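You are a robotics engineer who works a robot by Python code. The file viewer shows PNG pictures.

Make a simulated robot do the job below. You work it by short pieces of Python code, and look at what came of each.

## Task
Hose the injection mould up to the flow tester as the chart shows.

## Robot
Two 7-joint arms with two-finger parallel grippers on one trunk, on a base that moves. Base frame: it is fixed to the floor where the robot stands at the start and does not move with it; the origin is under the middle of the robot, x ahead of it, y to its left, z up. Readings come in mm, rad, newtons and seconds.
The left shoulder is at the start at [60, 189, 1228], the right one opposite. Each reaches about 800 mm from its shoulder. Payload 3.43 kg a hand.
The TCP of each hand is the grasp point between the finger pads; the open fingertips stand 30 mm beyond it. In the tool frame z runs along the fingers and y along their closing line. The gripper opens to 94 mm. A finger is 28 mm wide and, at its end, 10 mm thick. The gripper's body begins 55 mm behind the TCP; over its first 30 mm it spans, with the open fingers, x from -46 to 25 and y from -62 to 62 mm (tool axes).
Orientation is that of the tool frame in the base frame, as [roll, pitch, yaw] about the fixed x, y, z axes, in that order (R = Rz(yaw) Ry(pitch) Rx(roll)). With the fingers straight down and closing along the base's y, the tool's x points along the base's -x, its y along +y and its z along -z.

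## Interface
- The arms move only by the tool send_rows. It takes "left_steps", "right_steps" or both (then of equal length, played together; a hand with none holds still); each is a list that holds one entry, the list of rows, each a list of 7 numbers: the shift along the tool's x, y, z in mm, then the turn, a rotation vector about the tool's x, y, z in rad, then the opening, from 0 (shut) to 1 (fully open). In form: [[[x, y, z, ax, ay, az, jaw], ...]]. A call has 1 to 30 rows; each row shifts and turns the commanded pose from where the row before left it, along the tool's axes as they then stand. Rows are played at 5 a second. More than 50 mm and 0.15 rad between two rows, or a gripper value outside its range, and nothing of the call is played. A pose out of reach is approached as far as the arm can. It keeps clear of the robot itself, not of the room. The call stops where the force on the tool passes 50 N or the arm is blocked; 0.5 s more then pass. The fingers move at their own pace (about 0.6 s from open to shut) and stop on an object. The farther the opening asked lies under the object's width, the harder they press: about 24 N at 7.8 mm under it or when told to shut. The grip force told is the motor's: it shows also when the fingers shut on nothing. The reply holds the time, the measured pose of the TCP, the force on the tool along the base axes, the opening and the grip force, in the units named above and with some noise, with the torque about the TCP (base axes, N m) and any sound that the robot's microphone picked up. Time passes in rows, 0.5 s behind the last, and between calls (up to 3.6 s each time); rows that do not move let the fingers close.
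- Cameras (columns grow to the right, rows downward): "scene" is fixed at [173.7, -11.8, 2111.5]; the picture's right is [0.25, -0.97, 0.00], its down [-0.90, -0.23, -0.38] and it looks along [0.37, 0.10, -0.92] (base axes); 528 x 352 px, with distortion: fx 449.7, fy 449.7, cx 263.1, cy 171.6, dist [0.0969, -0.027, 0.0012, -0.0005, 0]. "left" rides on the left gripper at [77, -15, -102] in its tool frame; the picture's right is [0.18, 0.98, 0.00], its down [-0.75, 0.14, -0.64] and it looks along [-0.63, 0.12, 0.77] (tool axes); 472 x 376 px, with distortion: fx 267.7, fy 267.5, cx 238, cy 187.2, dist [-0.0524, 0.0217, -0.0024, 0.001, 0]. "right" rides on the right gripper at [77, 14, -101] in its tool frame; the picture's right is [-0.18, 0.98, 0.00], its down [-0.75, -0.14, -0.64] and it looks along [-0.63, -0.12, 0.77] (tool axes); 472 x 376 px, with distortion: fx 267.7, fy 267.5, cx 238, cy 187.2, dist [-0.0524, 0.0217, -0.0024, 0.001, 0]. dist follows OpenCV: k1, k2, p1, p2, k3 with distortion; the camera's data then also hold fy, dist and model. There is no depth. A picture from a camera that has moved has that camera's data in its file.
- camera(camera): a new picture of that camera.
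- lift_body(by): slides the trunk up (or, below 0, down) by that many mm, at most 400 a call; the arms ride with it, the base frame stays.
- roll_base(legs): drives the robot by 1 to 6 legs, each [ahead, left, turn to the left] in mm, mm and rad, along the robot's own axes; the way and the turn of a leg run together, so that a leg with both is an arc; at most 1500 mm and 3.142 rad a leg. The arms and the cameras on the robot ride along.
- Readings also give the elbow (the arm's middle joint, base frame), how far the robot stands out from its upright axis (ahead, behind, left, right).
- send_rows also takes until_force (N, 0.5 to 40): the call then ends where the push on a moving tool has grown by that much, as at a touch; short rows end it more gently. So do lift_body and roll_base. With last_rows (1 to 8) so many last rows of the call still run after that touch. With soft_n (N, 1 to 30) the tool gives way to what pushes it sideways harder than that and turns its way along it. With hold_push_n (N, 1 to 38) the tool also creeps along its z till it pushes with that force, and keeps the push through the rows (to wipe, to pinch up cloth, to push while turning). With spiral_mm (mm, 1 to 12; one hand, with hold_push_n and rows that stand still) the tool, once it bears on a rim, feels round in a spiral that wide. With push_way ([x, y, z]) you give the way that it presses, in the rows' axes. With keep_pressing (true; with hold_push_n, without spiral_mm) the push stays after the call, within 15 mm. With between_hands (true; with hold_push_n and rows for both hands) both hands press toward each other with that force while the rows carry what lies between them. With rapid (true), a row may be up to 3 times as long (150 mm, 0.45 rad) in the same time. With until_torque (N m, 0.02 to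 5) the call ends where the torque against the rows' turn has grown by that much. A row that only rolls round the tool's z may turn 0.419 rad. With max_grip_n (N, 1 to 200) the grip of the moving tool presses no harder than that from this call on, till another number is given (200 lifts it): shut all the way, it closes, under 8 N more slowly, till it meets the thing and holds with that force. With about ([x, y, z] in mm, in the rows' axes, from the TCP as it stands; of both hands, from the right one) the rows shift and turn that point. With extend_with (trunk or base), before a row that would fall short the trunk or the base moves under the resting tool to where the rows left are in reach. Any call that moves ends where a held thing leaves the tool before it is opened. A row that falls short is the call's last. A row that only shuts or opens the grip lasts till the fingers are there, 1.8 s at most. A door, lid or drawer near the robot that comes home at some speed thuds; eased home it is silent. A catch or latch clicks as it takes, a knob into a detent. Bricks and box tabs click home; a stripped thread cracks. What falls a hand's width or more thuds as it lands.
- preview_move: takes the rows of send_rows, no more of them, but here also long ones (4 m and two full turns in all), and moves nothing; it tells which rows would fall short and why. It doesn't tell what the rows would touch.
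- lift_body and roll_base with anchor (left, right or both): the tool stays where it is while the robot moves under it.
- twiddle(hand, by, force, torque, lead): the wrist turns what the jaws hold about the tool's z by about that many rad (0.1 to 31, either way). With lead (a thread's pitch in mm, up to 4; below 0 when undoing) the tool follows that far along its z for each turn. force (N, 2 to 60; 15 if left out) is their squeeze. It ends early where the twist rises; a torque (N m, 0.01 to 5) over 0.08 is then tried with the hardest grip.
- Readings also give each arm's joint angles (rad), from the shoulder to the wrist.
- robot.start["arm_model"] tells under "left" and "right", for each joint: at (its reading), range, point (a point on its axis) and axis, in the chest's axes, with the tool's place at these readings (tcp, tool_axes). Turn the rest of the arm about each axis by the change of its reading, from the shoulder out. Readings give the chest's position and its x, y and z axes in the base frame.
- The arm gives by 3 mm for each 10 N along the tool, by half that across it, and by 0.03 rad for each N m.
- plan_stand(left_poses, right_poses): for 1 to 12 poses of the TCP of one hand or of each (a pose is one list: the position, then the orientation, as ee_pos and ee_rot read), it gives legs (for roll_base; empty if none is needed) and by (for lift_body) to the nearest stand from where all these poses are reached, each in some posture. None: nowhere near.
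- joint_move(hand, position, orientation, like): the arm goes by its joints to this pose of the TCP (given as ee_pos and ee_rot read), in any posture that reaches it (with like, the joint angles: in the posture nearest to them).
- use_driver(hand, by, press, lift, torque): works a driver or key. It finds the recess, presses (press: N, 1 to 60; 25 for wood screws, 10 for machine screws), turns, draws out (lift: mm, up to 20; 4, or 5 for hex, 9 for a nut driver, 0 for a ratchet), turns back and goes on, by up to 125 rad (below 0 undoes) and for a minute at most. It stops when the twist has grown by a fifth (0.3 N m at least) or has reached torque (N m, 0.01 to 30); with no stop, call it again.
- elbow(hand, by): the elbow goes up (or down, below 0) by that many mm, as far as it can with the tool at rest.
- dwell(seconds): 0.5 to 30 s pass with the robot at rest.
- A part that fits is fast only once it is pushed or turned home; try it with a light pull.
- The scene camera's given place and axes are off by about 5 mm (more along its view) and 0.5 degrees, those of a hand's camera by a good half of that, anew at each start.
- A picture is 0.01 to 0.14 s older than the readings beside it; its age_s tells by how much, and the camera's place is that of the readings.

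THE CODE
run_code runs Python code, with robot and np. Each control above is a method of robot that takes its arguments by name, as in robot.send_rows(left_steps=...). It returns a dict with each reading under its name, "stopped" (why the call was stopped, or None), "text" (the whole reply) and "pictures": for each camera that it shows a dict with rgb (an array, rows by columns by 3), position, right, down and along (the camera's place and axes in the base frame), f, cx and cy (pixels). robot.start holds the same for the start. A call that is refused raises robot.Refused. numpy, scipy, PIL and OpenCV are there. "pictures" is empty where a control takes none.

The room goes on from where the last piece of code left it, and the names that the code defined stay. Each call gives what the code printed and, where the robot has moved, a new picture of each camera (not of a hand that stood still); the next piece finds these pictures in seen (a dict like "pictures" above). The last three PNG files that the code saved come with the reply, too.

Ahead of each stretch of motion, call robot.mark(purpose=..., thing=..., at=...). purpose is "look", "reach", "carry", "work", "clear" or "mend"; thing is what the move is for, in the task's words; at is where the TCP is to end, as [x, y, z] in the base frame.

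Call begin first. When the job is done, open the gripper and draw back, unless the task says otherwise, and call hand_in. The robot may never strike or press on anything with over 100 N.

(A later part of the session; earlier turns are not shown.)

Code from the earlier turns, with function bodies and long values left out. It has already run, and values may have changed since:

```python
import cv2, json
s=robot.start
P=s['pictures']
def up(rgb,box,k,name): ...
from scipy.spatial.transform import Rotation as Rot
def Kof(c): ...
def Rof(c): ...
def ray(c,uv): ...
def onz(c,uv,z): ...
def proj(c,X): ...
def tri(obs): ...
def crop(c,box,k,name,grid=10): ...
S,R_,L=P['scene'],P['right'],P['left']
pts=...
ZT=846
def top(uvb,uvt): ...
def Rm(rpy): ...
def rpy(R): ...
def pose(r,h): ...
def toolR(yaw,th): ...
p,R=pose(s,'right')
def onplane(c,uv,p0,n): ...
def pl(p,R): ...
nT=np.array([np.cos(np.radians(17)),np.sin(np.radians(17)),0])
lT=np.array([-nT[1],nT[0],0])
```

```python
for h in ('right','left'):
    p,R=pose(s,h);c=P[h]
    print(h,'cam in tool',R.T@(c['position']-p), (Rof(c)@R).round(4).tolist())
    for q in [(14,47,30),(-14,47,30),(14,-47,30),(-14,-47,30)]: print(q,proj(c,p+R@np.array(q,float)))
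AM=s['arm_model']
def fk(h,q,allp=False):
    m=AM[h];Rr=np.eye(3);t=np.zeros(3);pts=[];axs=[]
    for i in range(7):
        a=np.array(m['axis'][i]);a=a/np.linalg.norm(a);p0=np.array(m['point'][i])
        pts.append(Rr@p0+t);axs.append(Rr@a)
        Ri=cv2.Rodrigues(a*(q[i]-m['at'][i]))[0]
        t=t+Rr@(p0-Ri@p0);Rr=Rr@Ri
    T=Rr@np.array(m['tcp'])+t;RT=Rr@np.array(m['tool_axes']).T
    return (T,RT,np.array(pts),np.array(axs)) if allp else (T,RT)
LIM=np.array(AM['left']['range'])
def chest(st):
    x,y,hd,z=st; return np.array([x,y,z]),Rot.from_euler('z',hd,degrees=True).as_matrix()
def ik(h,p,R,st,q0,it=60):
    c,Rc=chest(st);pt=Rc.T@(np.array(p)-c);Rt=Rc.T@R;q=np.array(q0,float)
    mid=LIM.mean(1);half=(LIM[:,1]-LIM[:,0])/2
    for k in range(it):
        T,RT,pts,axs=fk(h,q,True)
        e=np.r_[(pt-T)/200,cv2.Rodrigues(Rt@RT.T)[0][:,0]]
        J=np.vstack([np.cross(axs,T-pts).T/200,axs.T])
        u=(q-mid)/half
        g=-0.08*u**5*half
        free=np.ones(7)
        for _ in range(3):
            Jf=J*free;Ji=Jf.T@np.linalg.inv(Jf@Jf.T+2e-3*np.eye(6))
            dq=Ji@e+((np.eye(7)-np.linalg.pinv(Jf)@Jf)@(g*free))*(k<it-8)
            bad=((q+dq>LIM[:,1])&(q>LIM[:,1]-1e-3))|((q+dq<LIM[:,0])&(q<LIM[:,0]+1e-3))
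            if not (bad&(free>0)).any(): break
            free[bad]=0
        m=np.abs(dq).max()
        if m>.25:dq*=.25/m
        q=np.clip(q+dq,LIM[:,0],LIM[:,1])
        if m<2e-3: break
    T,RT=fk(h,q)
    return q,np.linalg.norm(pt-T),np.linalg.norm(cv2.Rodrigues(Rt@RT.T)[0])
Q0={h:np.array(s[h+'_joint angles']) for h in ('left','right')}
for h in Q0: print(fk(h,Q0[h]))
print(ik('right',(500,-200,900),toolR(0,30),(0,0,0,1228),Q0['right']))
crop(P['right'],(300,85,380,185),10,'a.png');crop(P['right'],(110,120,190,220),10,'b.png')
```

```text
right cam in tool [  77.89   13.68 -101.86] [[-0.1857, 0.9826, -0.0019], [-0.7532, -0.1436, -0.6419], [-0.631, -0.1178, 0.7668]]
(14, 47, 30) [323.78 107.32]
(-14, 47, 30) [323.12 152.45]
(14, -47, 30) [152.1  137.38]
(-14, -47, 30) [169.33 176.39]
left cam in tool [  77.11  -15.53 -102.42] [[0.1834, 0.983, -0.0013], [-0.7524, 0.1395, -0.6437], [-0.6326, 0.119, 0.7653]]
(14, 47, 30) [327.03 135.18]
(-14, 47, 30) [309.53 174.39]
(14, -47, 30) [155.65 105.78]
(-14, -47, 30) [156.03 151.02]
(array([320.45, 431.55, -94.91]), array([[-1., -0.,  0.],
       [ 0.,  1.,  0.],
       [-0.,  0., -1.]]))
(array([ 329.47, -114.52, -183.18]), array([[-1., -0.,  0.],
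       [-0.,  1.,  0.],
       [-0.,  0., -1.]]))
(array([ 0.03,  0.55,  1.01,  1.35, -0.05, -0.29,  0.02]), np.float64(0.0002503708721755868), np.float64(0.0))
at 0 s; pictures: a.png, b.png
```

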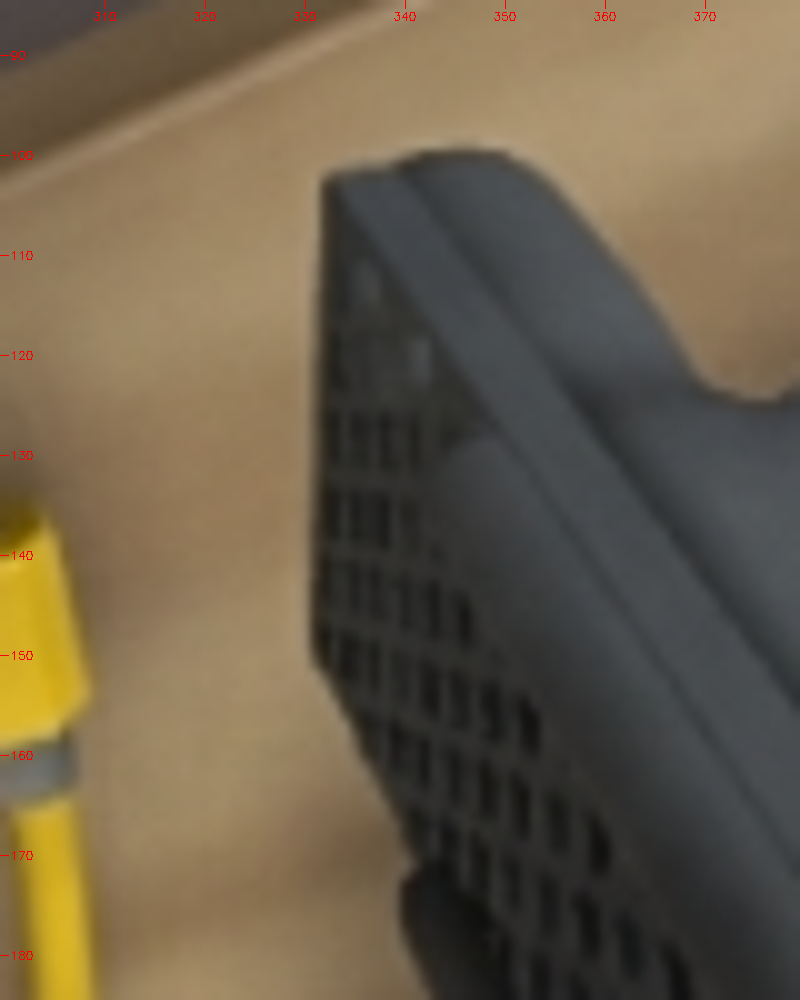

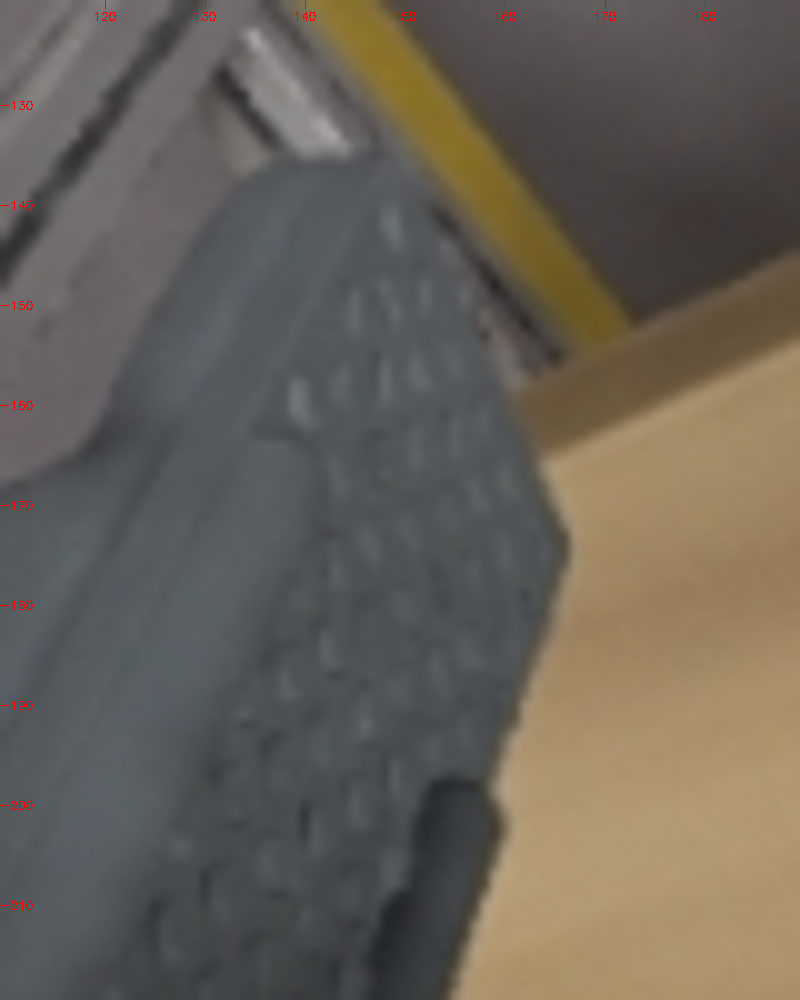

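```python
import time, itertools
def tw(n,l,z=0): return nT*n+lT*l+np.array([0,0,z])
def nl(p): return np.array([np.dot(p[:2],nT[:2]),np.dot(p[:2],lT[:2])])
def wristik(h,p,R,st):
    # analytic check over the elbow's freedom: best joint margin for j6>=0 or the smooth branch
    c,Rc=chest(st);pt=Rc.T@(np.array(p,float)-c);Rt=Rc.T@R
    W=pt-205*Rt[:,2]; sh=np.array([58.7,187.7 if h=='left' else -189.9,0.5])
    d=W-sh;r=np.hypot(d[0],d[1]);az=np.arctan2(d[1],d[0]);zz=d[2]
    u=np.array([np.cos(az),np.sin(az),0]);v=np.array([-u[1],u[0],0]);k=np.array([0,0,1.])
    q2=np.linspace(-.31,2.0,70)
    a1=q2+A1;e=np.c_[r-L1*np.sin(a1),zz-L1*np.cos(a1)];D=np.linalg.norm(e,axis=1)
    cs=(D**2-L2**2-L3**2)/(2*L2*L3);ok=np.abs(cs)<=1
    b=np.arccos(np.clip(cs,-1,1));a2=np.arctan2(e[:,0],e[:,1])-np.arctan2(L3*np.sin(b),L2+L3*np.cos(b))
    q3=a2-A2-q2;q4=a2+b-A3-q2-q3;ph=q2+q3+q4+AF
    fa=np.sin(ph)[:,None]*u+np.cos(ph)[:,None]*k;dn=np.cos(ph)[:,None]*u-np.sin(ph)[:,None]*k
    z=Rt[:,2];q6=np.arccos(np.clip(fa@z,-1,1));q5=np.arctan2(v@z*np.ones_like(ph),dn@z)
    m=np.min([q2+.314,q3+.454,1.658-q3,q4-.035,2.566-q4,np.maximum(0.96-q6,np.minimum(2.0-q6,np.abs(q5)-1.4))],axis=0)
    m=np.minimum(m,2.25-abs(az));m[~ok]=-9
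    i=np.argmax(m);return m[i],az,r,q2[i],q3[i],q4[i],q5[i],q6[i]
m=AM['left'];pp=np.array(m['point']);uu=np.array([np.cos(m['at'][0]),np.sin(m['at'][0]),0])
def ang(v): return np.arctan2(v@uu,v[2])
at=m['at'];L1=np.linalg.norm(pp[2]-pp[1]);L2=np.linalg.norm(pp[3]-pp[2]);L3=np.linalg.norm(pp[5]-pp[3])
A1=ang(pp[2]-pp[1])-at[1];A2=ang(pp[3]-pp[2])-at[1]-at[2];A3=ang(pp[5]-pp[3])-sum(at[1:4]);AF=ang(pp[5]-pp[4])-sum(at[1:4])
print(L1,L2,L3,A1,A2,A3,AF)
def search(tasks,ns,ls,hs,zs,top=8):
    res=[]
    for n,l,hd,z in itertools.product(ns,ls,hs,zs):
        b=tw(n,l);st=(b[0],b[1],hd+17,z);ms=[]
        for h,p,R in tasks:
            ms.append(wristik(h,p,R,st)[0])
            if ms[-1]<0:break
        res.append((min(ms),n,l,hd,z,np.round(ms,2)))
    res.sort(key=lambda r:-r[0])
    for r in res[:top]:print(np.round(r[0],2),r[1:])
    return res
T=[('right',(785,-304,880),toolR(-82,30)),('right',(720,-680,950),toolR(-105,30)),('left',(750,-70,880),toolR(108,30))]
print([nl(np.array(t[1])) for t in T])
for n in (100,150,200,250):
    print('n',n);res=search(T,[n],range(-700,-250,50),range(-30,31,15),(1180,1230,1280,1330,1380),3)
```

```text
158.79902392647128 162.49301523450168 272.6921707713663 -0.0012680970259106306 0.21353272109222554 -0.1292068017570993 -0.0018185532384609182
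[array([ 661.82, -520.23]), array([ 489.73, -860.79]), array([ 696.76, -286.22])]
n 100
-0.01 (100, -300, 0, 1230, array([-0.01]))
-0.03 (100, -300, 0, 1280, array([-0.03]))
-0.03 (100, -300, 0, 1180, array([-0.03]))
n 150
-0.0 (150, -500, 15, 1230, array([-0.]))
-0.02 (150, -400, 0, 1330, array([-0.02]))
-0.02 (150, -400, 0, 1180, array([-0.02]))
n 200
0.15 (200, -400, 0, 1280, array([0.18, 0.44, 0.15]))
0.13 (200, -400, 0, 1330, array([0.17, 0.44, 0.13]))
0.13 (200, -400, 0, 1230, array([0.16, 0.43, 0.13]))
n 250
0.27 (250, -500, 15, 1280, array([0.28, 0.57, 0.27]))
0.27 (250, -400, 0, 1330, array([0.31, 0.54, 0.27]))
0.27 (250, -400, 0, 1280, array([0.3 , 0.45, 0.27]))
at 0 s; pictures: none, as the robot has not moved
```

```python
from scipy.interpolate import CubicSpline, PchipInterpolator
ST={'r':s}; LOG=[]; PICS=[]
def upd(r,show=True):
    ST['r']=r; LOG.append(r)
    if show:
        print('t',r['t'],'stopped',r['stopped'])
        for h in ('left','right'):
            p,R=pose(r,h);y,t=yt(R)
            print(' ',h,p,'yaw %.1f tilt %.1f roll %.1f'%(y,t,np.degrees(np.arcsin(R[2,1]))),'F',r[h+'_ft_force'],'T',r[h+'_wrist_torque'],'w',r[h+'_grip_width'],'g',r[h+'_finger_force'],'q',np.round(r[h+'_joint angles'],2))
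        print('  base',r['robot x, y, heading'],'chest',r['chest position'])
        extra=[l for l in r['text'].split('\n') if not l.startswith(('left_','right_','t:','trunk travel','robot x','stands out','chest '))]
        if extra: print('  ',extra)
    return r
def yt(R):
    y=R[:,1];yaw=np.degrees(np.arctan2(-y[0],y[1]));f=np.array([np.cos(np.radians(yaw)),np.sin(np.radians(yaw)),0])
    return yaw,np.degrees(np.arctan2(R[:,2]@f,-R[2,2]))
def fv(yaw): return np.array([np.cos(np.radians(yaw)),np.sin(np.radians(yaw)),0])
def lv(yaw): return fv(yaw+90)
KZ=np.array([0,0,1.])
JAW={'left':1.0,'right':1.0}
def mkpath(h,wps):
    p0,R0=pose(ST['r'],h);y0,t0=yt(R0)
    y0+=360*np.round((wps[0][1]-y0)/360)
    A=np.array([list(p0)+[y0,t0,JAW[h]]]+[list(w[0])+[w[1],w[2],w[3] if len(w)>3 else JAW[h]] for w in wps],float)
    d=np.maximum(np.linalg.norm(np.diff(A[:,:3],axis=0),axis=1)/40,np.radians(np.hypot(np.diff(A[:,3]),np.diff(A[:,4])))/.12)
    d=np.maximum(d,.3);u=np.r_[0,np.cumsum(d)]
    f=PchipInterpolator(u/u[-1],A,axis=0);E=toolR(y0,t0).T@R0;ev=Rot.from_matrix(E).as_rotvec()
    def g(x):
        a=f(x);return a[:3],toolR(a[3],a[4])@Rot.from_rotvec(ev*max(0,1-x/(u[1]/u[-1]))).as_matrix(),float(np.clip(a[5],0,1))
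    return g
def torows(g,N,ease=True):
    x=np.linspace(0,1,N+1)
    if ease and N>3:
        v=np.minimum(1,np.minimum(np.arange(N)+.7,N-np.arange(N)-.3)/2.2);x=np.r_[0,np.cumsum(v)]/v.sum()
    ps=[g(min(1,t)) for t in x];rows=[]
    for a,b in zip(ps[:-1],ps[1:]):
        rows.append([float(v) for v in list(a[1].T@(b[0]-a[0]))+list(Rot.from_matrix(a[1].T@b[1]).as_rotvec())+[b[2]]])
    return rows
def plan(W,vmax=44,wmax=.14,nmin=2):
    G={h:mkpath(h,w) for h,w in W.items()}
    for N in range(nmin,90):
        rows={h:torows(g,N) for h,g in G.items()}
        if all(np.linalg.norm(np.array(r)[:,:3],axis=1).max()<=vmax and np.linalg.norm(np.array(r)[:,3:6],axis=1).max()<=wmax for r in rows.values()): return rows
def prev(W,**k):
    rows=plan(W,**k);n=len(next(iter(rows.values())))
    if n>30:
        rows={h:torows(mkpath(h,w),30) for h,w in W.items()}
    r=robot.preview_move(**{h+'_steps':[v] for h,v in rows.items()});print(n,'rows;',r['text']);return r
def move(W,vmax=44,wmax=.14,nmin=2,show=True,**k):
    rows=plan(W,vmax,wmax,nmin);n=len(next(iter(rows.values())))
    for i in range(0,n,30):
        r=robot.send_rows(**{h+'_steps':[v[i:i+30]] for h,v in rows.items()},**k)
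        for h,v in rows.items(): JAW[h]=v[i:i+30][-1][6]
        upd(r,show)
        if r['stopped']: break
    return r
def drive(targets,**k):
    x,y,hd=ST['r']['robot x, y, heading'];legs=[]
    for (X,Y,H) in targets:
        H=np.radians(H);dth=(H-hd+np.pi)%(2*np.pi)-np.pi
        d=np.array([[np.cos(hd),np.sin(hd)],[-np.sin(hd),np.cos(hd)]])@np.array([X-x,Y-y])
        if abs(dth)>1e-4:
            a=np.sin(dth)/dth;b=(1-np.cos(dth))/dth;d=np.linalg.solve(np.array([[a,-b],[b,a]]),d)
        legs.append([float(d[0]),float(d[1]),float(dth)]);x,y,hd=X,Y,H
    print('legs',np.round(legs,2).tolist());return upd(robot.roll_base(legs=legs,**k))
def snap(cam,tag=''):
    r=robot.camera(camera=cam);c=r['pictures'][cam];c['tag']=tag;c['cam']=cam
    if cam!='scene':
        rr=r if cam+'_ee_pos' in r else ST['r'];c['pose']=pose(rr,cam)
    PICS.append(c);return c
robot.mark(purpose='reach',thing='blue hose',at=[785,-304,880])
upd(robot.lift_body(by=90))
b=tw(245,-420)
drive([(b[0],b[1],20)])
```

```text
t 1.7 stopped None
  left [ 323.5  433.1 1219.8] yaw 0.0 tilt -0.1 roll -0.1 F [-0.3, -0.3, -0.6] T [0.02, 0.01, -0.03] w 94.1 g 0.2 q [ 0.75  0.36  0.02  2.    0.    0.75 -0.75]
  right [ 333.3 -112.  1132.4] yaw 0.0 tilt -0.2 roll -0.1 F [0.6, -1.0, -0.1] T [0.01, -0.03, -0.01] w 93.9 g 0.1 q [-0.27  0.2   0.44  2.15 -0.    0.36  0.28]
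  base [-0.4, -1.2, -0.004] chest [1.7, 1.3, 1317.4]
legs [[297.27, -387.32, 0.35]]
t 5.0 stopped None
  left [ 503.8  189.3 1220.7] yaw 20.4 tilt -0.2 roll -0.1 F [-0.6, 1.2, 0.3] T [0.0, 0.02, 0.01] w 94.1 g 0.1 q [ 0.75  0.36  0.02  2.    0.    0.75 -0.75]
  right [ 704.9 -318.7 1133.5] yaw 20.7 tilt -0.2 roll -0.1 F [0.2, -0.5, -0.3] T [-0.01, -0.03, 0.01] w 93.9 g 0.1 q [-0.27  0.2   0.44  2.15 -0.    0.36  0.27]
  base [353.2, -331.6, 0.36] chest [356.6, -328.6, 1317.1]
at 5 s; pictures: scene, right, left
```

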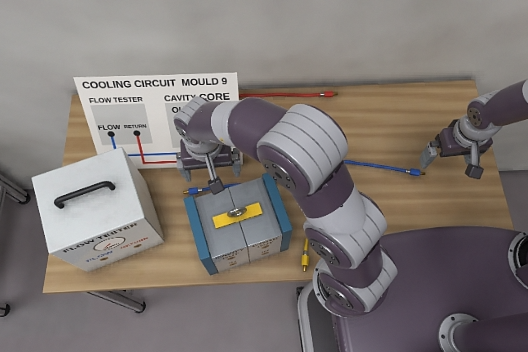

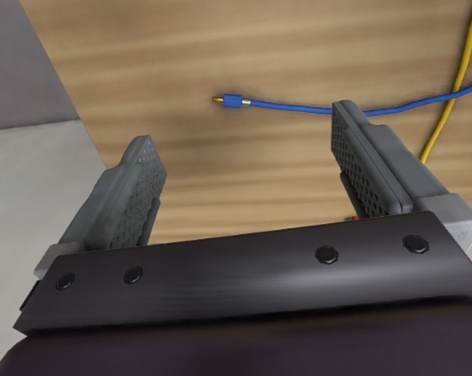

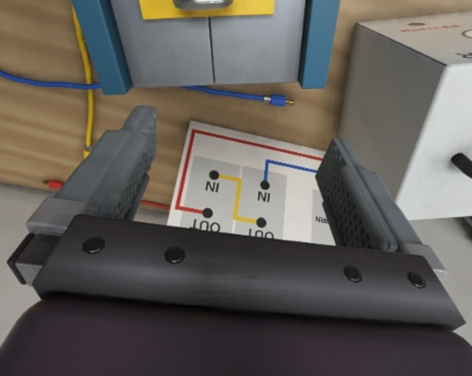

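```python
S1=snap('scene','B1');R1=snap('right','B1');L1c=snap('left','B1')
print(robot.camera(camera='right').keys())
crop(R1,(200,80,280,120),14,'a.png',5);crop(L1c,(245,80,310,120),16,'b.png',5);crop(L1c,(30,130,130,220),10,'c.png')
for uv in [(390,233),(440,228),(510,230)]:
    X=onz(S1,uv,1230);print(uv,X,Rot.from_euler('z',-.36).apply(X-[356.6,-328.6,0]))
```

```text
dict_keys(['stopped', 'text', 'taken', 'pictures'])
(390, 233) [ 460.3 -198.1 1230. ] [ 143.03   85.6  1230.  ]
(440, 228) [ 495.91 -291.16 1230.  ] [ 143.57  -14.04 1230.  ]
(510, 230) [ 526.95 -420.7  1230.  ] [ 126.98 -146.2  1230.  ]
at 5 s; pictures: a.png, b.png, c.png
```

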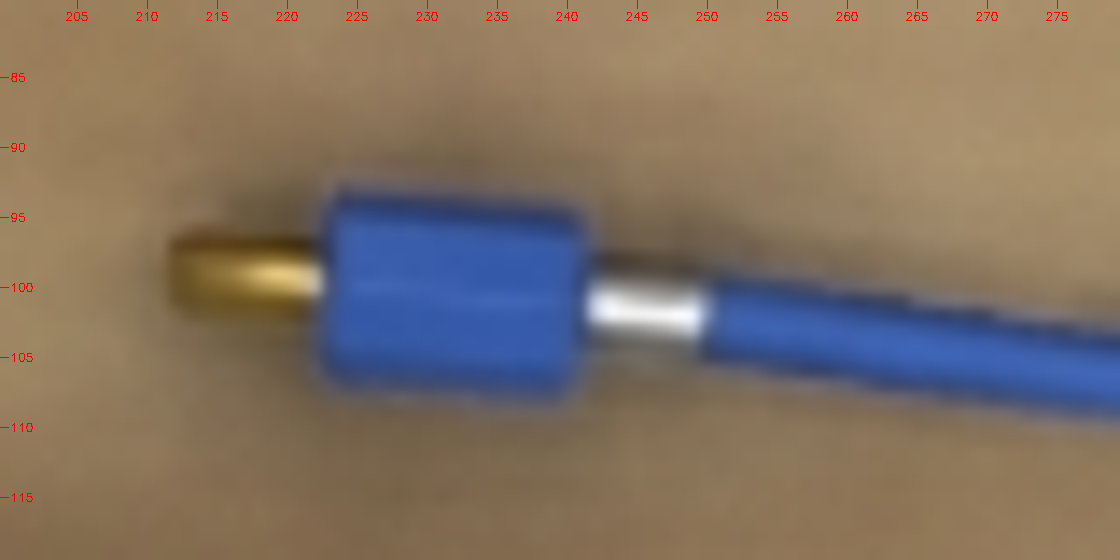

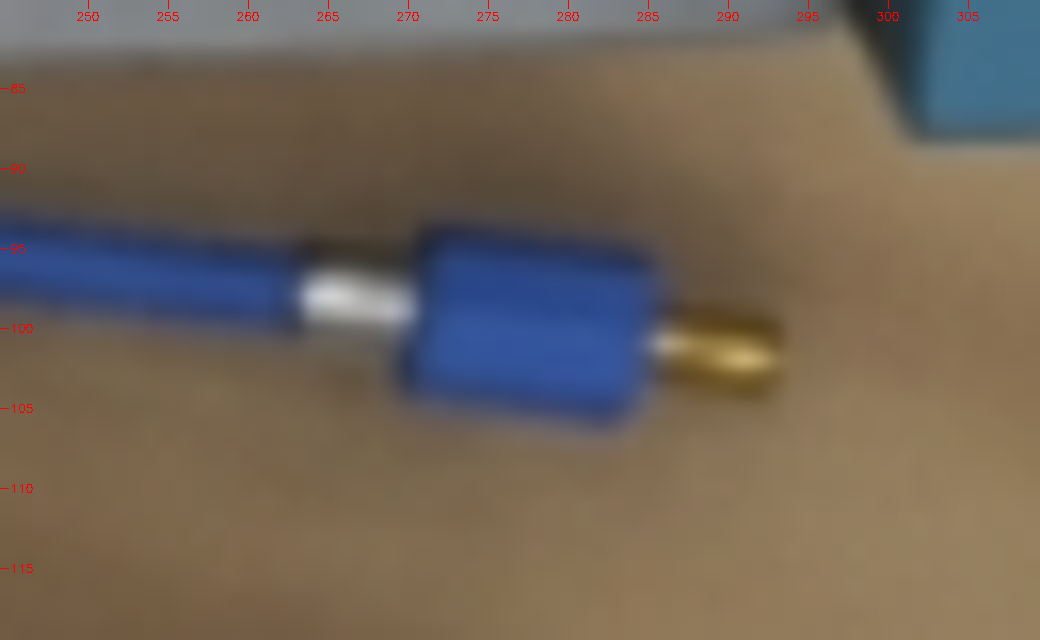

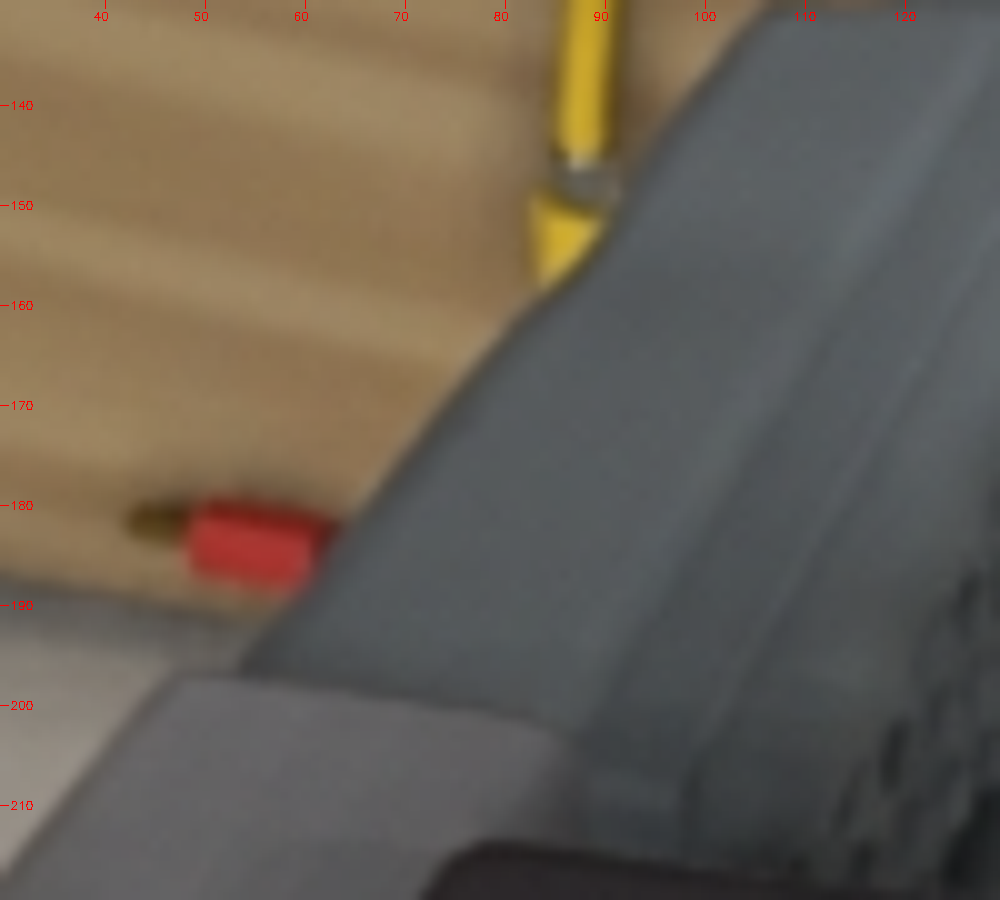

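```python
for k,uv in {'tip':(211.4,99),'F':(222.7,99.8),'B':(241,101.3),'fer':(250,102.1),'top':(232,93.4),'bot':(231,107.8),'pin a':(216,96.2),'pin b':(216,102.3)}.items(): print(k,onz(R1,uv,855),onz(R1,uv,850))
print(tri([(R1,(211.4,99)),(S,(424.5,173))]))
print(tri([(L1c,(293.3,102)),(S,(183,191.8))]))
print(tri([(L1c,(42.3,181.5)),(S,(337.3,93.5))]))
for k,uv in {'tip':(293.3,102),'F':(285.2,101),'B':(270.3,99)}.items(): print(k,onz(L1c,uv,855))
F=onz(R1,(222.7,99.8),855);d=onz(R1,(211.4,99),855)-onz(R1,(250,102.1),855);yw=np.degrees(np.arctan2(d[1],d[0]));print(F,yw)
G=F-30*fv(yw);G[2]=880
W={'right':[(G-25*fv(yw)+KZ*70,yw,30,.5)]}
prev(W)
```

```text
tip [ 781.29 -344.69  855.  ] [ 783.31 -344.87  850.  ]
F [ 779.64 -328.25  855.  ] [ 781.64 -328.21  850.  ]
B [ 777.24 -301.48  855.  ] [ 779.21 -301.09  850.  ]
fer [ 776.13 -288.23  855.  ] [ 778.08 -287.67  850.  ]
top [ 767.92 -316.37  855.  ] [ 769.77 -316.18  850.  ]
bot [ 789.67 -314.35  855.  ] [ 791.81 -314.13  850.  ]
pin a [ 775.99 -338.58  855.  ] [ 777.94 -338.68  850.  ]
pin b [ 785.1  -337.44  855.  ] [ 787.17 -337.52  850.  ]
(array([ 774.51, -342.69,  880.6 ]), [array([0.5, 2.6]), array([0.1, 1.2])])
(array([547.  , 327.67, 864.74]), [array([-0.1,  1. ]), array([0.1, 0.5])])
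(array([1004.67,  -46.95,  843.41]), [array([0.5, 0.8]), array([0.4, 0.5])])
tip [547.83 330.49 855.  ]
F [553.97 316.87 855.  ]
B [564.91 291.82 855.  ]
[ 779.64 -328.25  855.  ] -84.77527194149697
16 rows; every row is in reach
at 5 s; pictures: scene
```

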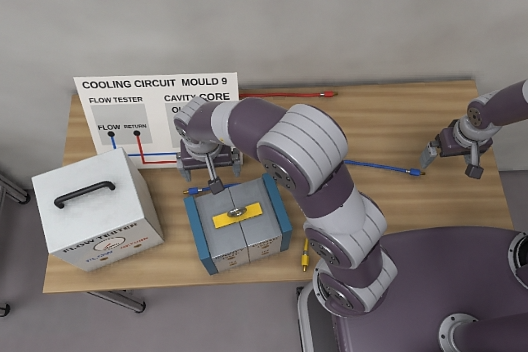

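```python
robot.mark(purpose='reach',thing='blue hose, right plug',at=[float(x) for x in G])
move(W)
R2=snap('right','blueR hover')
crop(R2,(170,0,320,150),7,'a.png')
```

```text
t 9.2 stopped None
  left [ 504.9  189.2 1220.5] yaw 20.7 tilt -0.1 roll -0.1 F [0.1, 1.2, 0.1] T [0.0, 0.01, 0.0] w 94.1 g 0.0 q [ 0.75  0.36  0.03  2.01  0.    0.74 -0.75]
  right [ 774.2 -274.8  951. ] yaw -84.7 tilt 29.7 roll -0.1 F [0.6, 0.2, 0.1] T [-0.04, -0.02, -0.01] w 46.8 g 0.1 q [-0.47  0.86  0.96  0.84 -0.48  0.91  2.69]
  base [353.1, -331.6, 0.36] chest [357.1, -328.3, 1320.7]
   ["right joints allow a turn about the tool's z of: [0.349, -5.76]"]
at 9 s; pictures: scene, right, a.png
```

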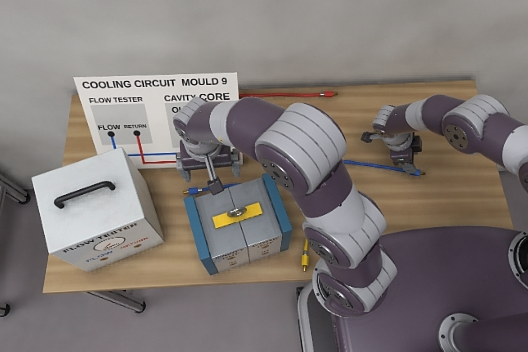

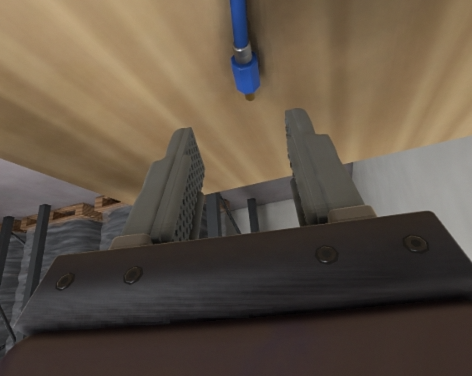

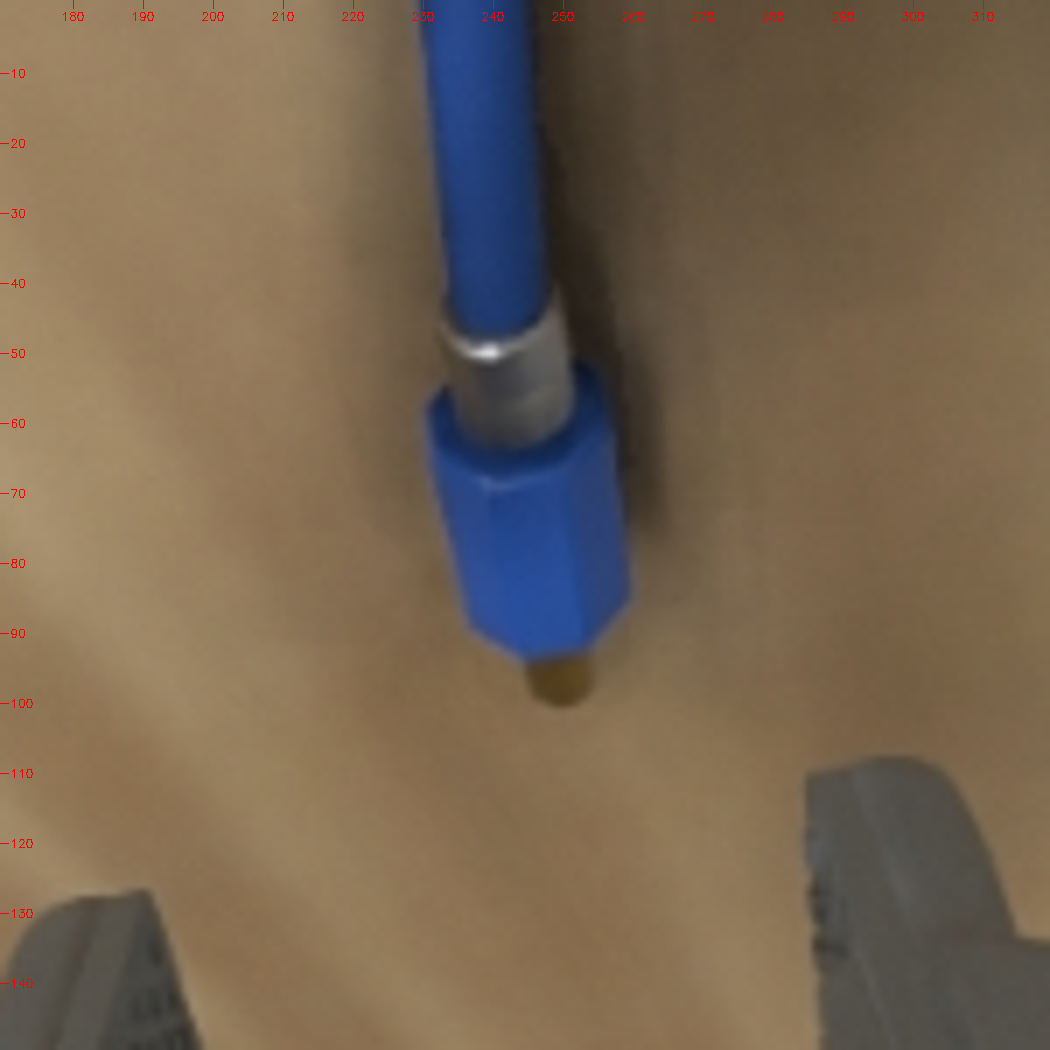

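```python
from scipy.optimize import least_squares
for h in ('left','right'): P[h]['pose']=pose(s,h);P[h]['cam']=h
S['cam']='scene'
CAL={k:np.zeros(6) for k in ('left','right','scene')}
def cc(c,cal=None):
    d=(cal or CAL)[c['cam']];Rc=Rof(c);o=dict(c)
    o['position']=np.array(c['position'])+Rc.T@d[:3];Rn=cv2.Rodrigues(d[3:])[0]@Rc
    o['right'],o['down'],o['along']=Rn;return o
OBS={k:list(v) for k,v in pts.items() if k not in('tester tl','ybody')}
OBS['bRtip']=[(R1,(211.4,99)),(S,(424.5,173))]
OBS['bLtip']=[(L1c,(293.3,102)),(S,(183,191.8))]
OBS['rtip']=[(L1c,(42.3,181.5)),(S,(337.3,93.5))]
FING=[(R_,93.9,1,1,(332,102.3)),(R_,93.9,-1,1,(330.7,150.3)),(R_,93.9,1,-1,(149.3,135)),(R_,93.9,-1,-1,(166.5,174)),(R2,46.8,1,1,(284.7,110.3)),(R2,46.8,1,-1,(191,126.7)),
      (L,94.1,1,1,(332.3,137.7)),(L,94.1,-1,1,(314.8,176)),(L,94.1,1,-1,(156,107.3))]
# plug observations: name -> list of (camera, local point (fwd,left,up), pixel)
PLUG={'bR':[(R2,(-26,0,10),(245.2,67.8)),(R2,(0,0,10),(248.7,92.8)),(R1,(0,0,0),(222.9,99.8)),(R1,(-26,0,0),(240.8,101.3)),(R1,(16,0,0),(211.6,99)),(R1,(-38,0,0),(249.8,102.1))]}
PL0={'bR':[779.6,-328,855,-84.8]}
def BA(verbose=True):
    names=list(OBS);pn=list(PLUG)
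    x0=np.r_[CAL['left'],CAL['right'],CAL['scene'],[14,30,3],np.concatenate([tri([(cc(c),uv) for c,uv in OBS[k]])[0] for k in names]),np.concatenate([PL0[k] for k in pn])]
    sg={'left':np.r_[[2.]*3,[.004]*3],'right':np.r_[[2.]*3,[.004]*3],'scene':np.r_[4,4,8,[.007]*3]}
    def res(x,det=False):
        cal={'left':x[:6],'right':x[6:12],'scene':x[12:18]};fx,fz,g0=x[18:21];out={};cache={}
        def C(c):
            if id(c) not in cache: cache[id(c)]=cc(c,cal)
            return cache[id(c)]
        out['prior']=np.r_[np.concatenate([cal[k]/sg[k] for k in cal]),(fx-14)/.7,(fz-30)/1.,(g0-3)/1.]
        out['fing']=np.concatenate([(proj(C(c),c['pose'][0]+c['pose'][1]@np.array([sx*fx,sy*(w+g0)/2,fz]))-uv)/1. for c,w,sx,sy,uv in FING])
        for i,k in enumerate(names):
            X=x[21+3*i:24+3*i];out[k]=np.concatenate([(proj(C(c),X)-uv)/(.5 if c['cam']=='scene' else .9) for c,uv in OBS[k]])
        o=21+3*len(names)
        for i,k in enumerate(pn):
            a=x[o+4*i:o+4*i+4];out['p'+k]=np.concatenate([(proj(C(c),a[:3]+q[0]*fv(a[3])+q[1]*lv(a[3])+q[2]*KZ)-uv)/.9 for c,q,uv in PLUG[k]])
        return out if det else np.concatenate(list(out.values()))
    sol=least_squares(res,x0,x_scale='jac',loss='soft_l1',f_scale=2);x=sol.x
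    CAL.update({'left':x[:6],'right':x[6:12],'scene':x[12:18]})
    PT={k:x[21+3*i:24+3*i] for i,k in enumerate(names)};o=21+3*len(names)
    for i,k in enumerate(pn): PL0[k]=x[o+4*i:o+4*i+4]
    sd=np.sqrt(np.diag(np.linalg.pinv(sol.jac.T@sol.jac)))
    if verbose:
        d=res(x,True)
        for k in CAL: print(k,CAL[k][:3],np.degrees(CAL[k][3:]))
        print('finger',x[18:21],np.round(d['fing'],1))
        for i,k in enumerate(names): print(k,PT[k],'sd',sd[21+3*i:24+3*i],np.round(d[k],1))
        for i,k in enumerate(pn): print(k,PL0[k],'sd',sd[o+4*i:o+4*i+4],np.round(d['p'+k],1))
    return PT
PT=BA()
```

```text
left [-1.53 -0.66 -0.93] [0.06 0.05 0.02]
right [-0.96  1.    3.53] [0.12 0.1  0.09]
scene [-1.41  0.74  8.98] [ 0.08 -0.04 -0.29]
finger [13.91 29.48  3.28] [ 0.   0.5 -0.3 -1.   0.1 -0.2  0.7  0.6  0.2 -0.1 -0.2 -0.   0.2 -0.2 -0.2  0.  -0.2 -0. ]
FLOW [308.08 457.67 908.26] sd [ 2.07  2.12 10.45] [-0.  -0.1 -0.  -0.1]
RET [361.7  386.52 904.35] sd [1.9  1.24 5.72] [0.  0.1 0.  0.1]
coreIN [427.6   51.54 891.95] sd [1.99 1.81 3.59] [-0.2  0.1 -0.1  0.1]
coreOUT [428.66  52.69 966.16] sd [1.83 1.69 2.54] [-0.7  0.5 -0.3  0.4]
ytip [416.5  -62.71 851.6 ] sd [2.89 1.31 6.17] [ 0.1 -0.   0.  -0. ]
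tester bl [271.19 505.53 859.84] sd [ 1.82  5.23 18.59] [ 0.1 -0.3  0.1 -0.2]
tester br [398.67 336.2  850.94] sd [1.93 1.43 5.27] [-0.1 -0.5 -0.1 -0.4]
seam bottom [401.07  88.01 847.75] sd [1.83 2.15 4.2 ] [ 0.6 -0.6  0.2 -0.5]
bRtip [ 784.32 -345.77  855.62] sd [ 7.05  1.86 16.45] [-0.  -0.1 -0.  -0.1]
bLtip [549.73 329.64 854.48] sd [ 6.06  7.19 21.37] [-0.1  0.8  0.1  0.7]
rtip [992.39 -46.1  854.13] sd [8.49 2.97 9.45] [0.1 0.2 0.1 0.2]
bR [ 785.08 -328.72  850.25  -85.65] sd [0.57 1.12 1.54 1.41] [-0.5  0.1  0.1 -0.1  0.2  0.1 -0.2  0.4  0.8 -0.1 -1.2  0.3]
at 9 s; pictures: none, as the robot has not moved
```

```python
a=PL0['bR'];yw=a[3];G=a[:3]-30*fv(yw);G[2]=884
robot.mark(purpose='reach',thing='blue hose, right plug',at=[float(G[0]),float(G[1]),875.])
move({'right':[(G+KZ*25-3*fv(yw),yw,30,.45),(G,yw,30,.45)]},vmax=25)
def line(h,d,n=1,jaw=None,**k):
    p,R=pose(ST['r'],h);v=R.T@np.array(d,float)/n
    if jaw is not None: JAW[h]=jaw
    return upd(robot.send_rows(**{h+'_steps':[[[float(x) for x in v]+[0,0,0,JAW[h]]]*n]},**k))
R3=snap('right','blueR low')
crop(R3,(170,30,320,180),7,'a.png')
c=cc(R3)
for q in [(-26,0,10),(0,0,10),(16,0,0)]: print(proj(c,a[:3]+q[0]*fv(yw)+q[2]*KZ))
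```

```text
t 10.6 stopped None
  left [ 504.8  189.2 1220.5] yaw 20.7 tilt -0.1 roll -0.1 F [-0.6, -0.9, -0.1] T [0.0, -0.03, 0.01] w 94.1 g 0.1 q [ 0.75  0.36  0.03  2.01  0.    0.74 -0.75]
  right [ 783.9 -298.   882.8] yaw -85.8 tilt 30.5 roll 0.4 F [0.8, -1.0, 0.6] T [0.01, -0.02, 0.01] w 43.1 g 0.1 q [-0.41  1.09  0.91  0.71 -0.54  0.86  2.72]
  base [353.1, -331.6, 0.36] chest [357.2, -328.3, 1320.7]
   ["right joints allow a turn about the tool's z of: [0.349, -5.76]"]
[237.46 132.87]
[244.52 154.91]
[246.27 151.95]
at 11 s; pictures: scene, right, a.png
```

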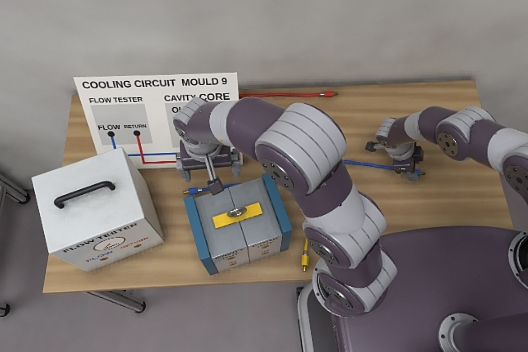

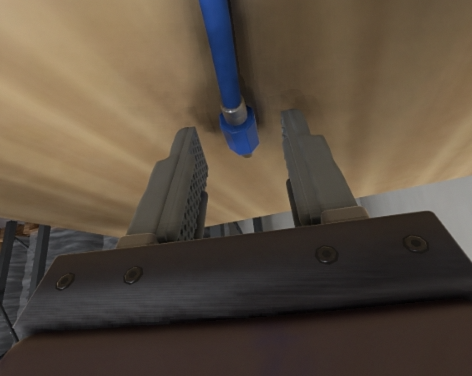

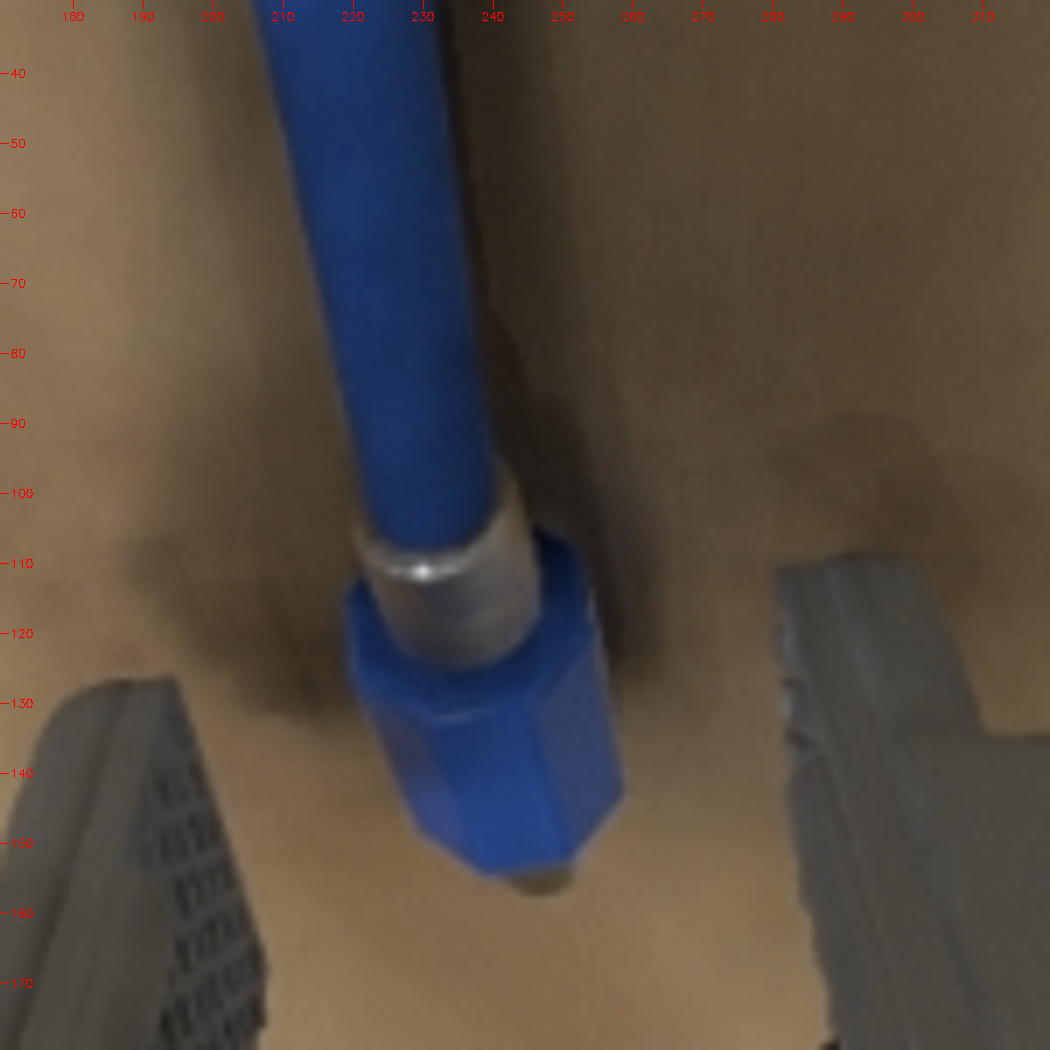

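```python
PLUG['bR']+=[(R3,(-26,0,10),(237.7,131.2)),(R3,(0,0,10),(245,153.6))]
PT=BA(False);print(PL0['bR'])
a=PL0['bR'];p,R=pose(ST['r'],'right');G=a[:3]-30*fv(a[3]);d=G-p;d[2]=-14;print(d)
r=line('right',d,n=7,until_force=3)
```

```text
[ 785.26 -329.22  849.21  -85.53]
[ -0.98  -1.31 -14.  ]
t 12.7 stopped stopped in row 7 (right hand): the force on the tool changed by as much as was asked; the commanded pose now lies on the row's line, as far along as the tool got
  left [ 504.9  189.3 1220.5] yaw 20.5 tilt -0.1 roll -0.0 F [-0.5, 0.2, -0.2] T [-0.01, 0.0, -0.02] w 94.1 g 0.0 q [ 0.75  0.36  0.03  2.01  0.    0.74 -0.75]
  right [ 781.9 -298.5  874.3] yaw -85.8 tilt 30.4 roll 0.5 F [-0.1, 0.8, 0.0] T [0.0, 0.03, -0.01] w 43.1 g 0.1 q [-0.41  1.14  0.9   0.69 -0.55  0.85  2.73]
  base [353.2, -331.6, 0.36] chest [357.2, -328.3, 1320.6]
   ["right joints allow a turn about the tool's z of: [0.349, -5.76]", "stopped in row 7 (right hand): the force on the tool changed by as much as was asked; the commanded pose now lies on the row's line, as far along as the tool got"]
at 13 s; pictures: scene, right
```

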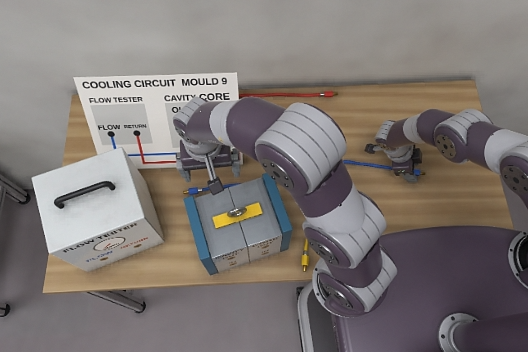

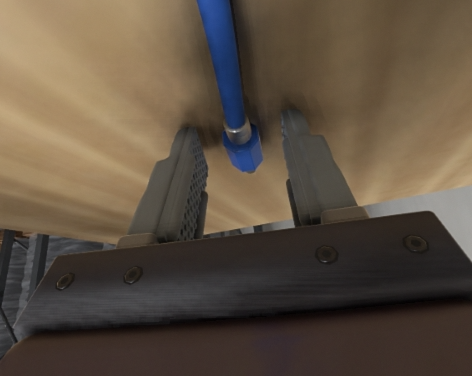

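```python
ZT=840;ZA=850;ZG=874.3
R4=snap('right','blueR touch')
r=line('right',(0,0,0),n=2,jaw=0.0)
R5=snap('right','blueR held')
crop(R4,(190,70,300,200),8,'a.png');crop(R5,(190,70,300,200),8,'b.png')
```

```text
t 13.4 stopped None
  left [ 504.7  189.1 1220.5] yaw 20.7 tilt -0.2 roll -0.2 F [-0.1, -0.4, -0.4] T [0.0, -0.03, 0.04] w 94.1 g 0.2 q [ 0.75  0.36  0.03  2.01  0.    0.74 -0.75]
  right [ 781.5 -298.7  874.6] yaw -85.7 tilt 30.5 roll 0.4 F [0.2, -0.5, 3.0] T [-0.03, 0.0, 0.01] w 17.4 g 23.6 q [-0.42  1.14  0.9   0.68 -0.55  0.85  2.72]
  base [353.1, -331.6, 0.36] chest [356.8, -328.5, 1320.7]
   ["right joints allow a turn about the tool's z of: [0.349, -5.76]"]
at 13 s; pictures: scene, right, a.png, b.png
```

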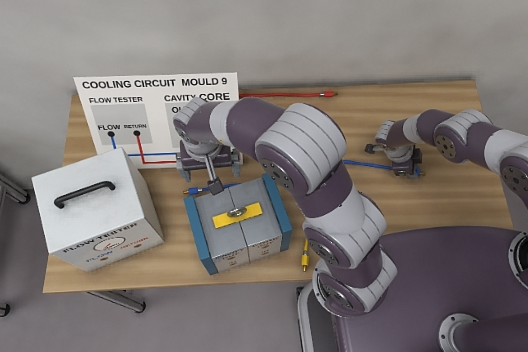

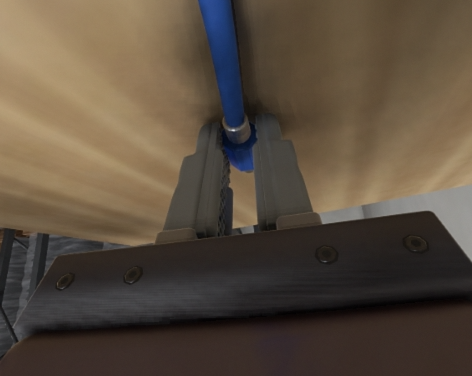

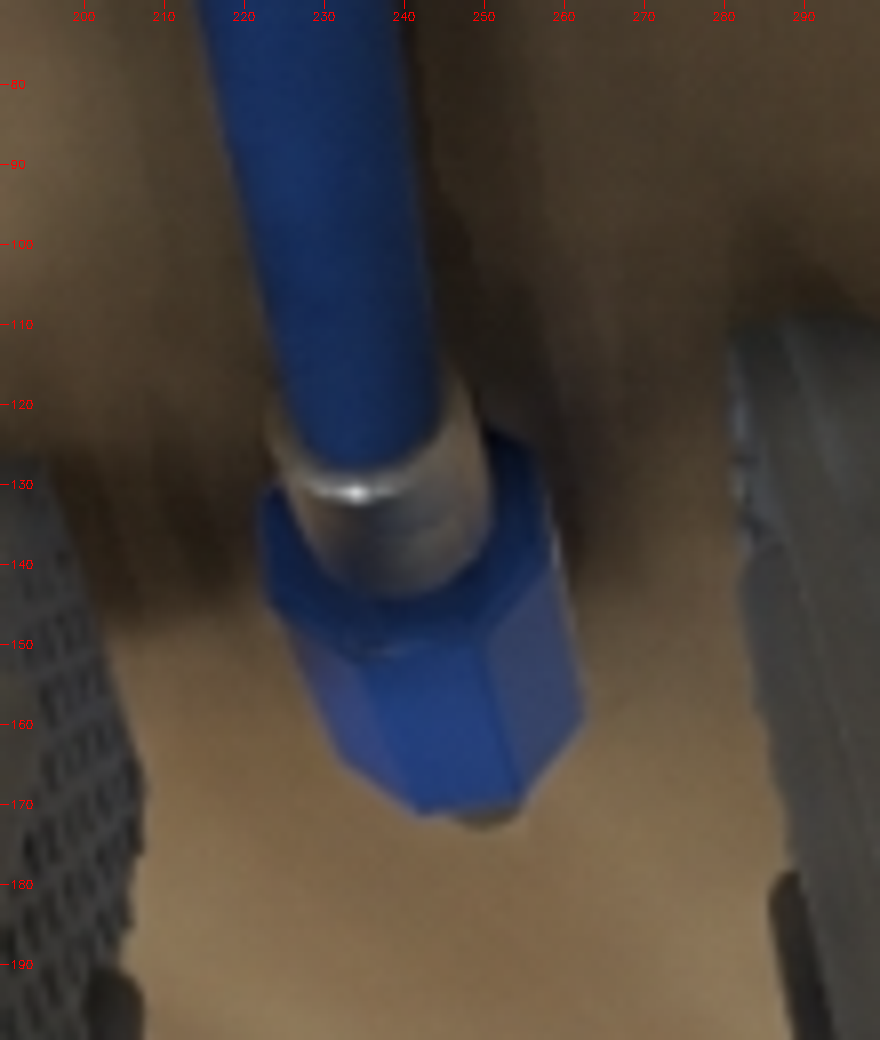

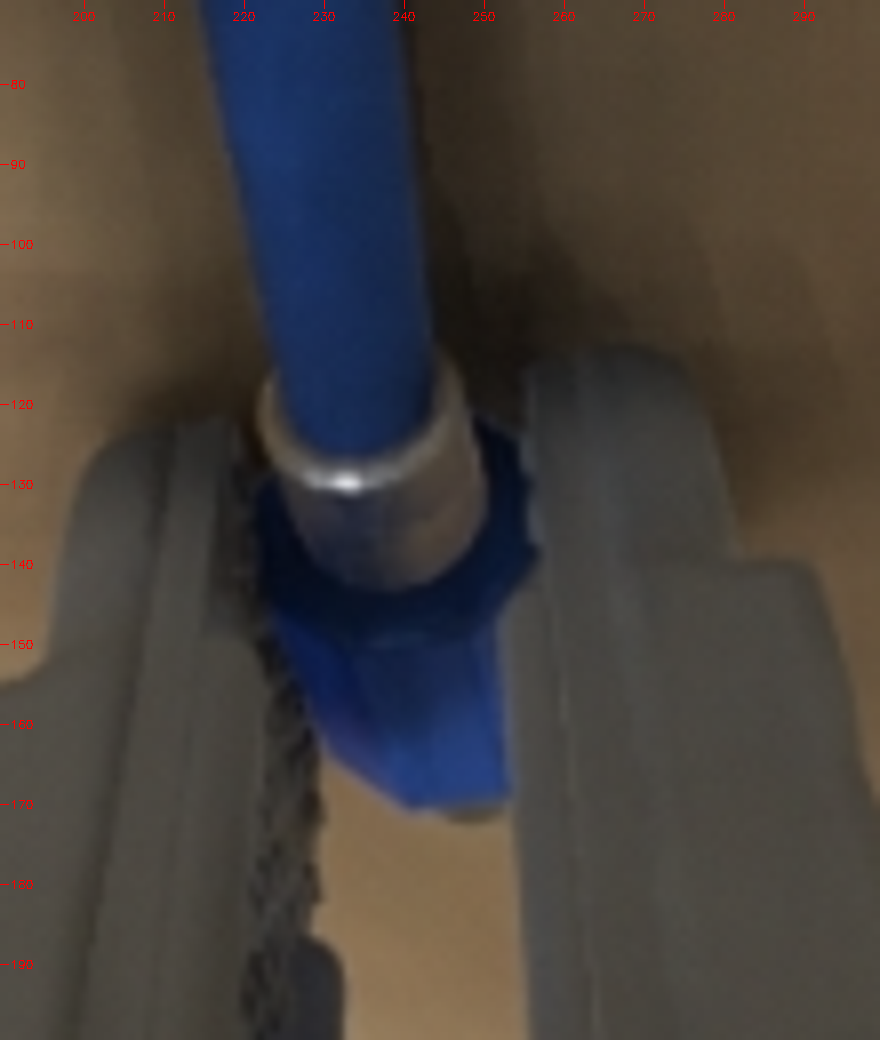

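```python
PLUG['bR']+=[(R4,(-26,0,10),(242.3,150.6)),(R4,(0,0,10),(248,170.5))]
W={'right':[((786,-335,905),-86,30,0),((795,-520,930),-89,30,0),((795,-705,935),-93,30,0)],
   'left':[((640,10,1190),55,12,.8),((725,-150,1000),103,30,.45)]}
prev(W,vmax=30)
```

```text
22 rows; every row is in reach
at 13 s; pictures: scene
```

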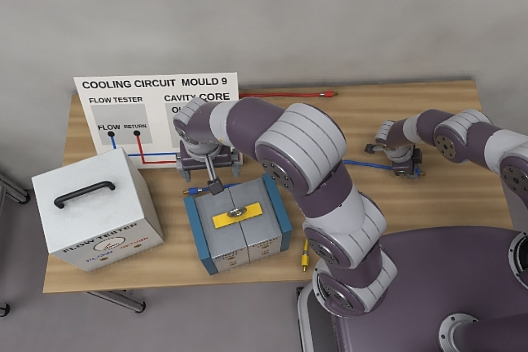

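```python
robot.mark(purpose='carry',thing='blue hose',at=[795,-705,935])
move(W,vmax=30)
L2c=snap('left','blueL hover1');R6=snap('right','blue pulled')
crop(L2c,(120,0,360,180),5,'a.png');crop(R6,(190,70,300,200),8,'b.png')
```

```text
t 18.9 stopped None
  left [ 723.9 -151.6 1000.9] yaw 102.6 tilt 30.3 roll -0.2 F [-0.6, -0.8, 0.3] T [0.01, 0.01, -0.02] w 42.7 g 0.0 q [-0.65  0.86  0.54  1.36 -0.68  0.78  2.66]
  right [ 793.3 -706.6  931.1] yaw -93.3 tilt 29.7 roll -0.4 F [-0.7, -0.5, 0.3] T [-0.03, -0.01, 0.0] w 17.4 g 24.2 q [ 0.71  0.63  1.31  0.89 -1.31  0.51  2.51]
  base [353.1, -331.6, 0.36] chest [358.3, -330.8, 1319.9]
   ["left joints allow a turn about the tool's z of: [5.585, -0.349]", "right joints allow a turn about the tool's z of: [0.698, -6.109]"]
at 19 s; pictures: scene, right, left, a.png, b.png
```

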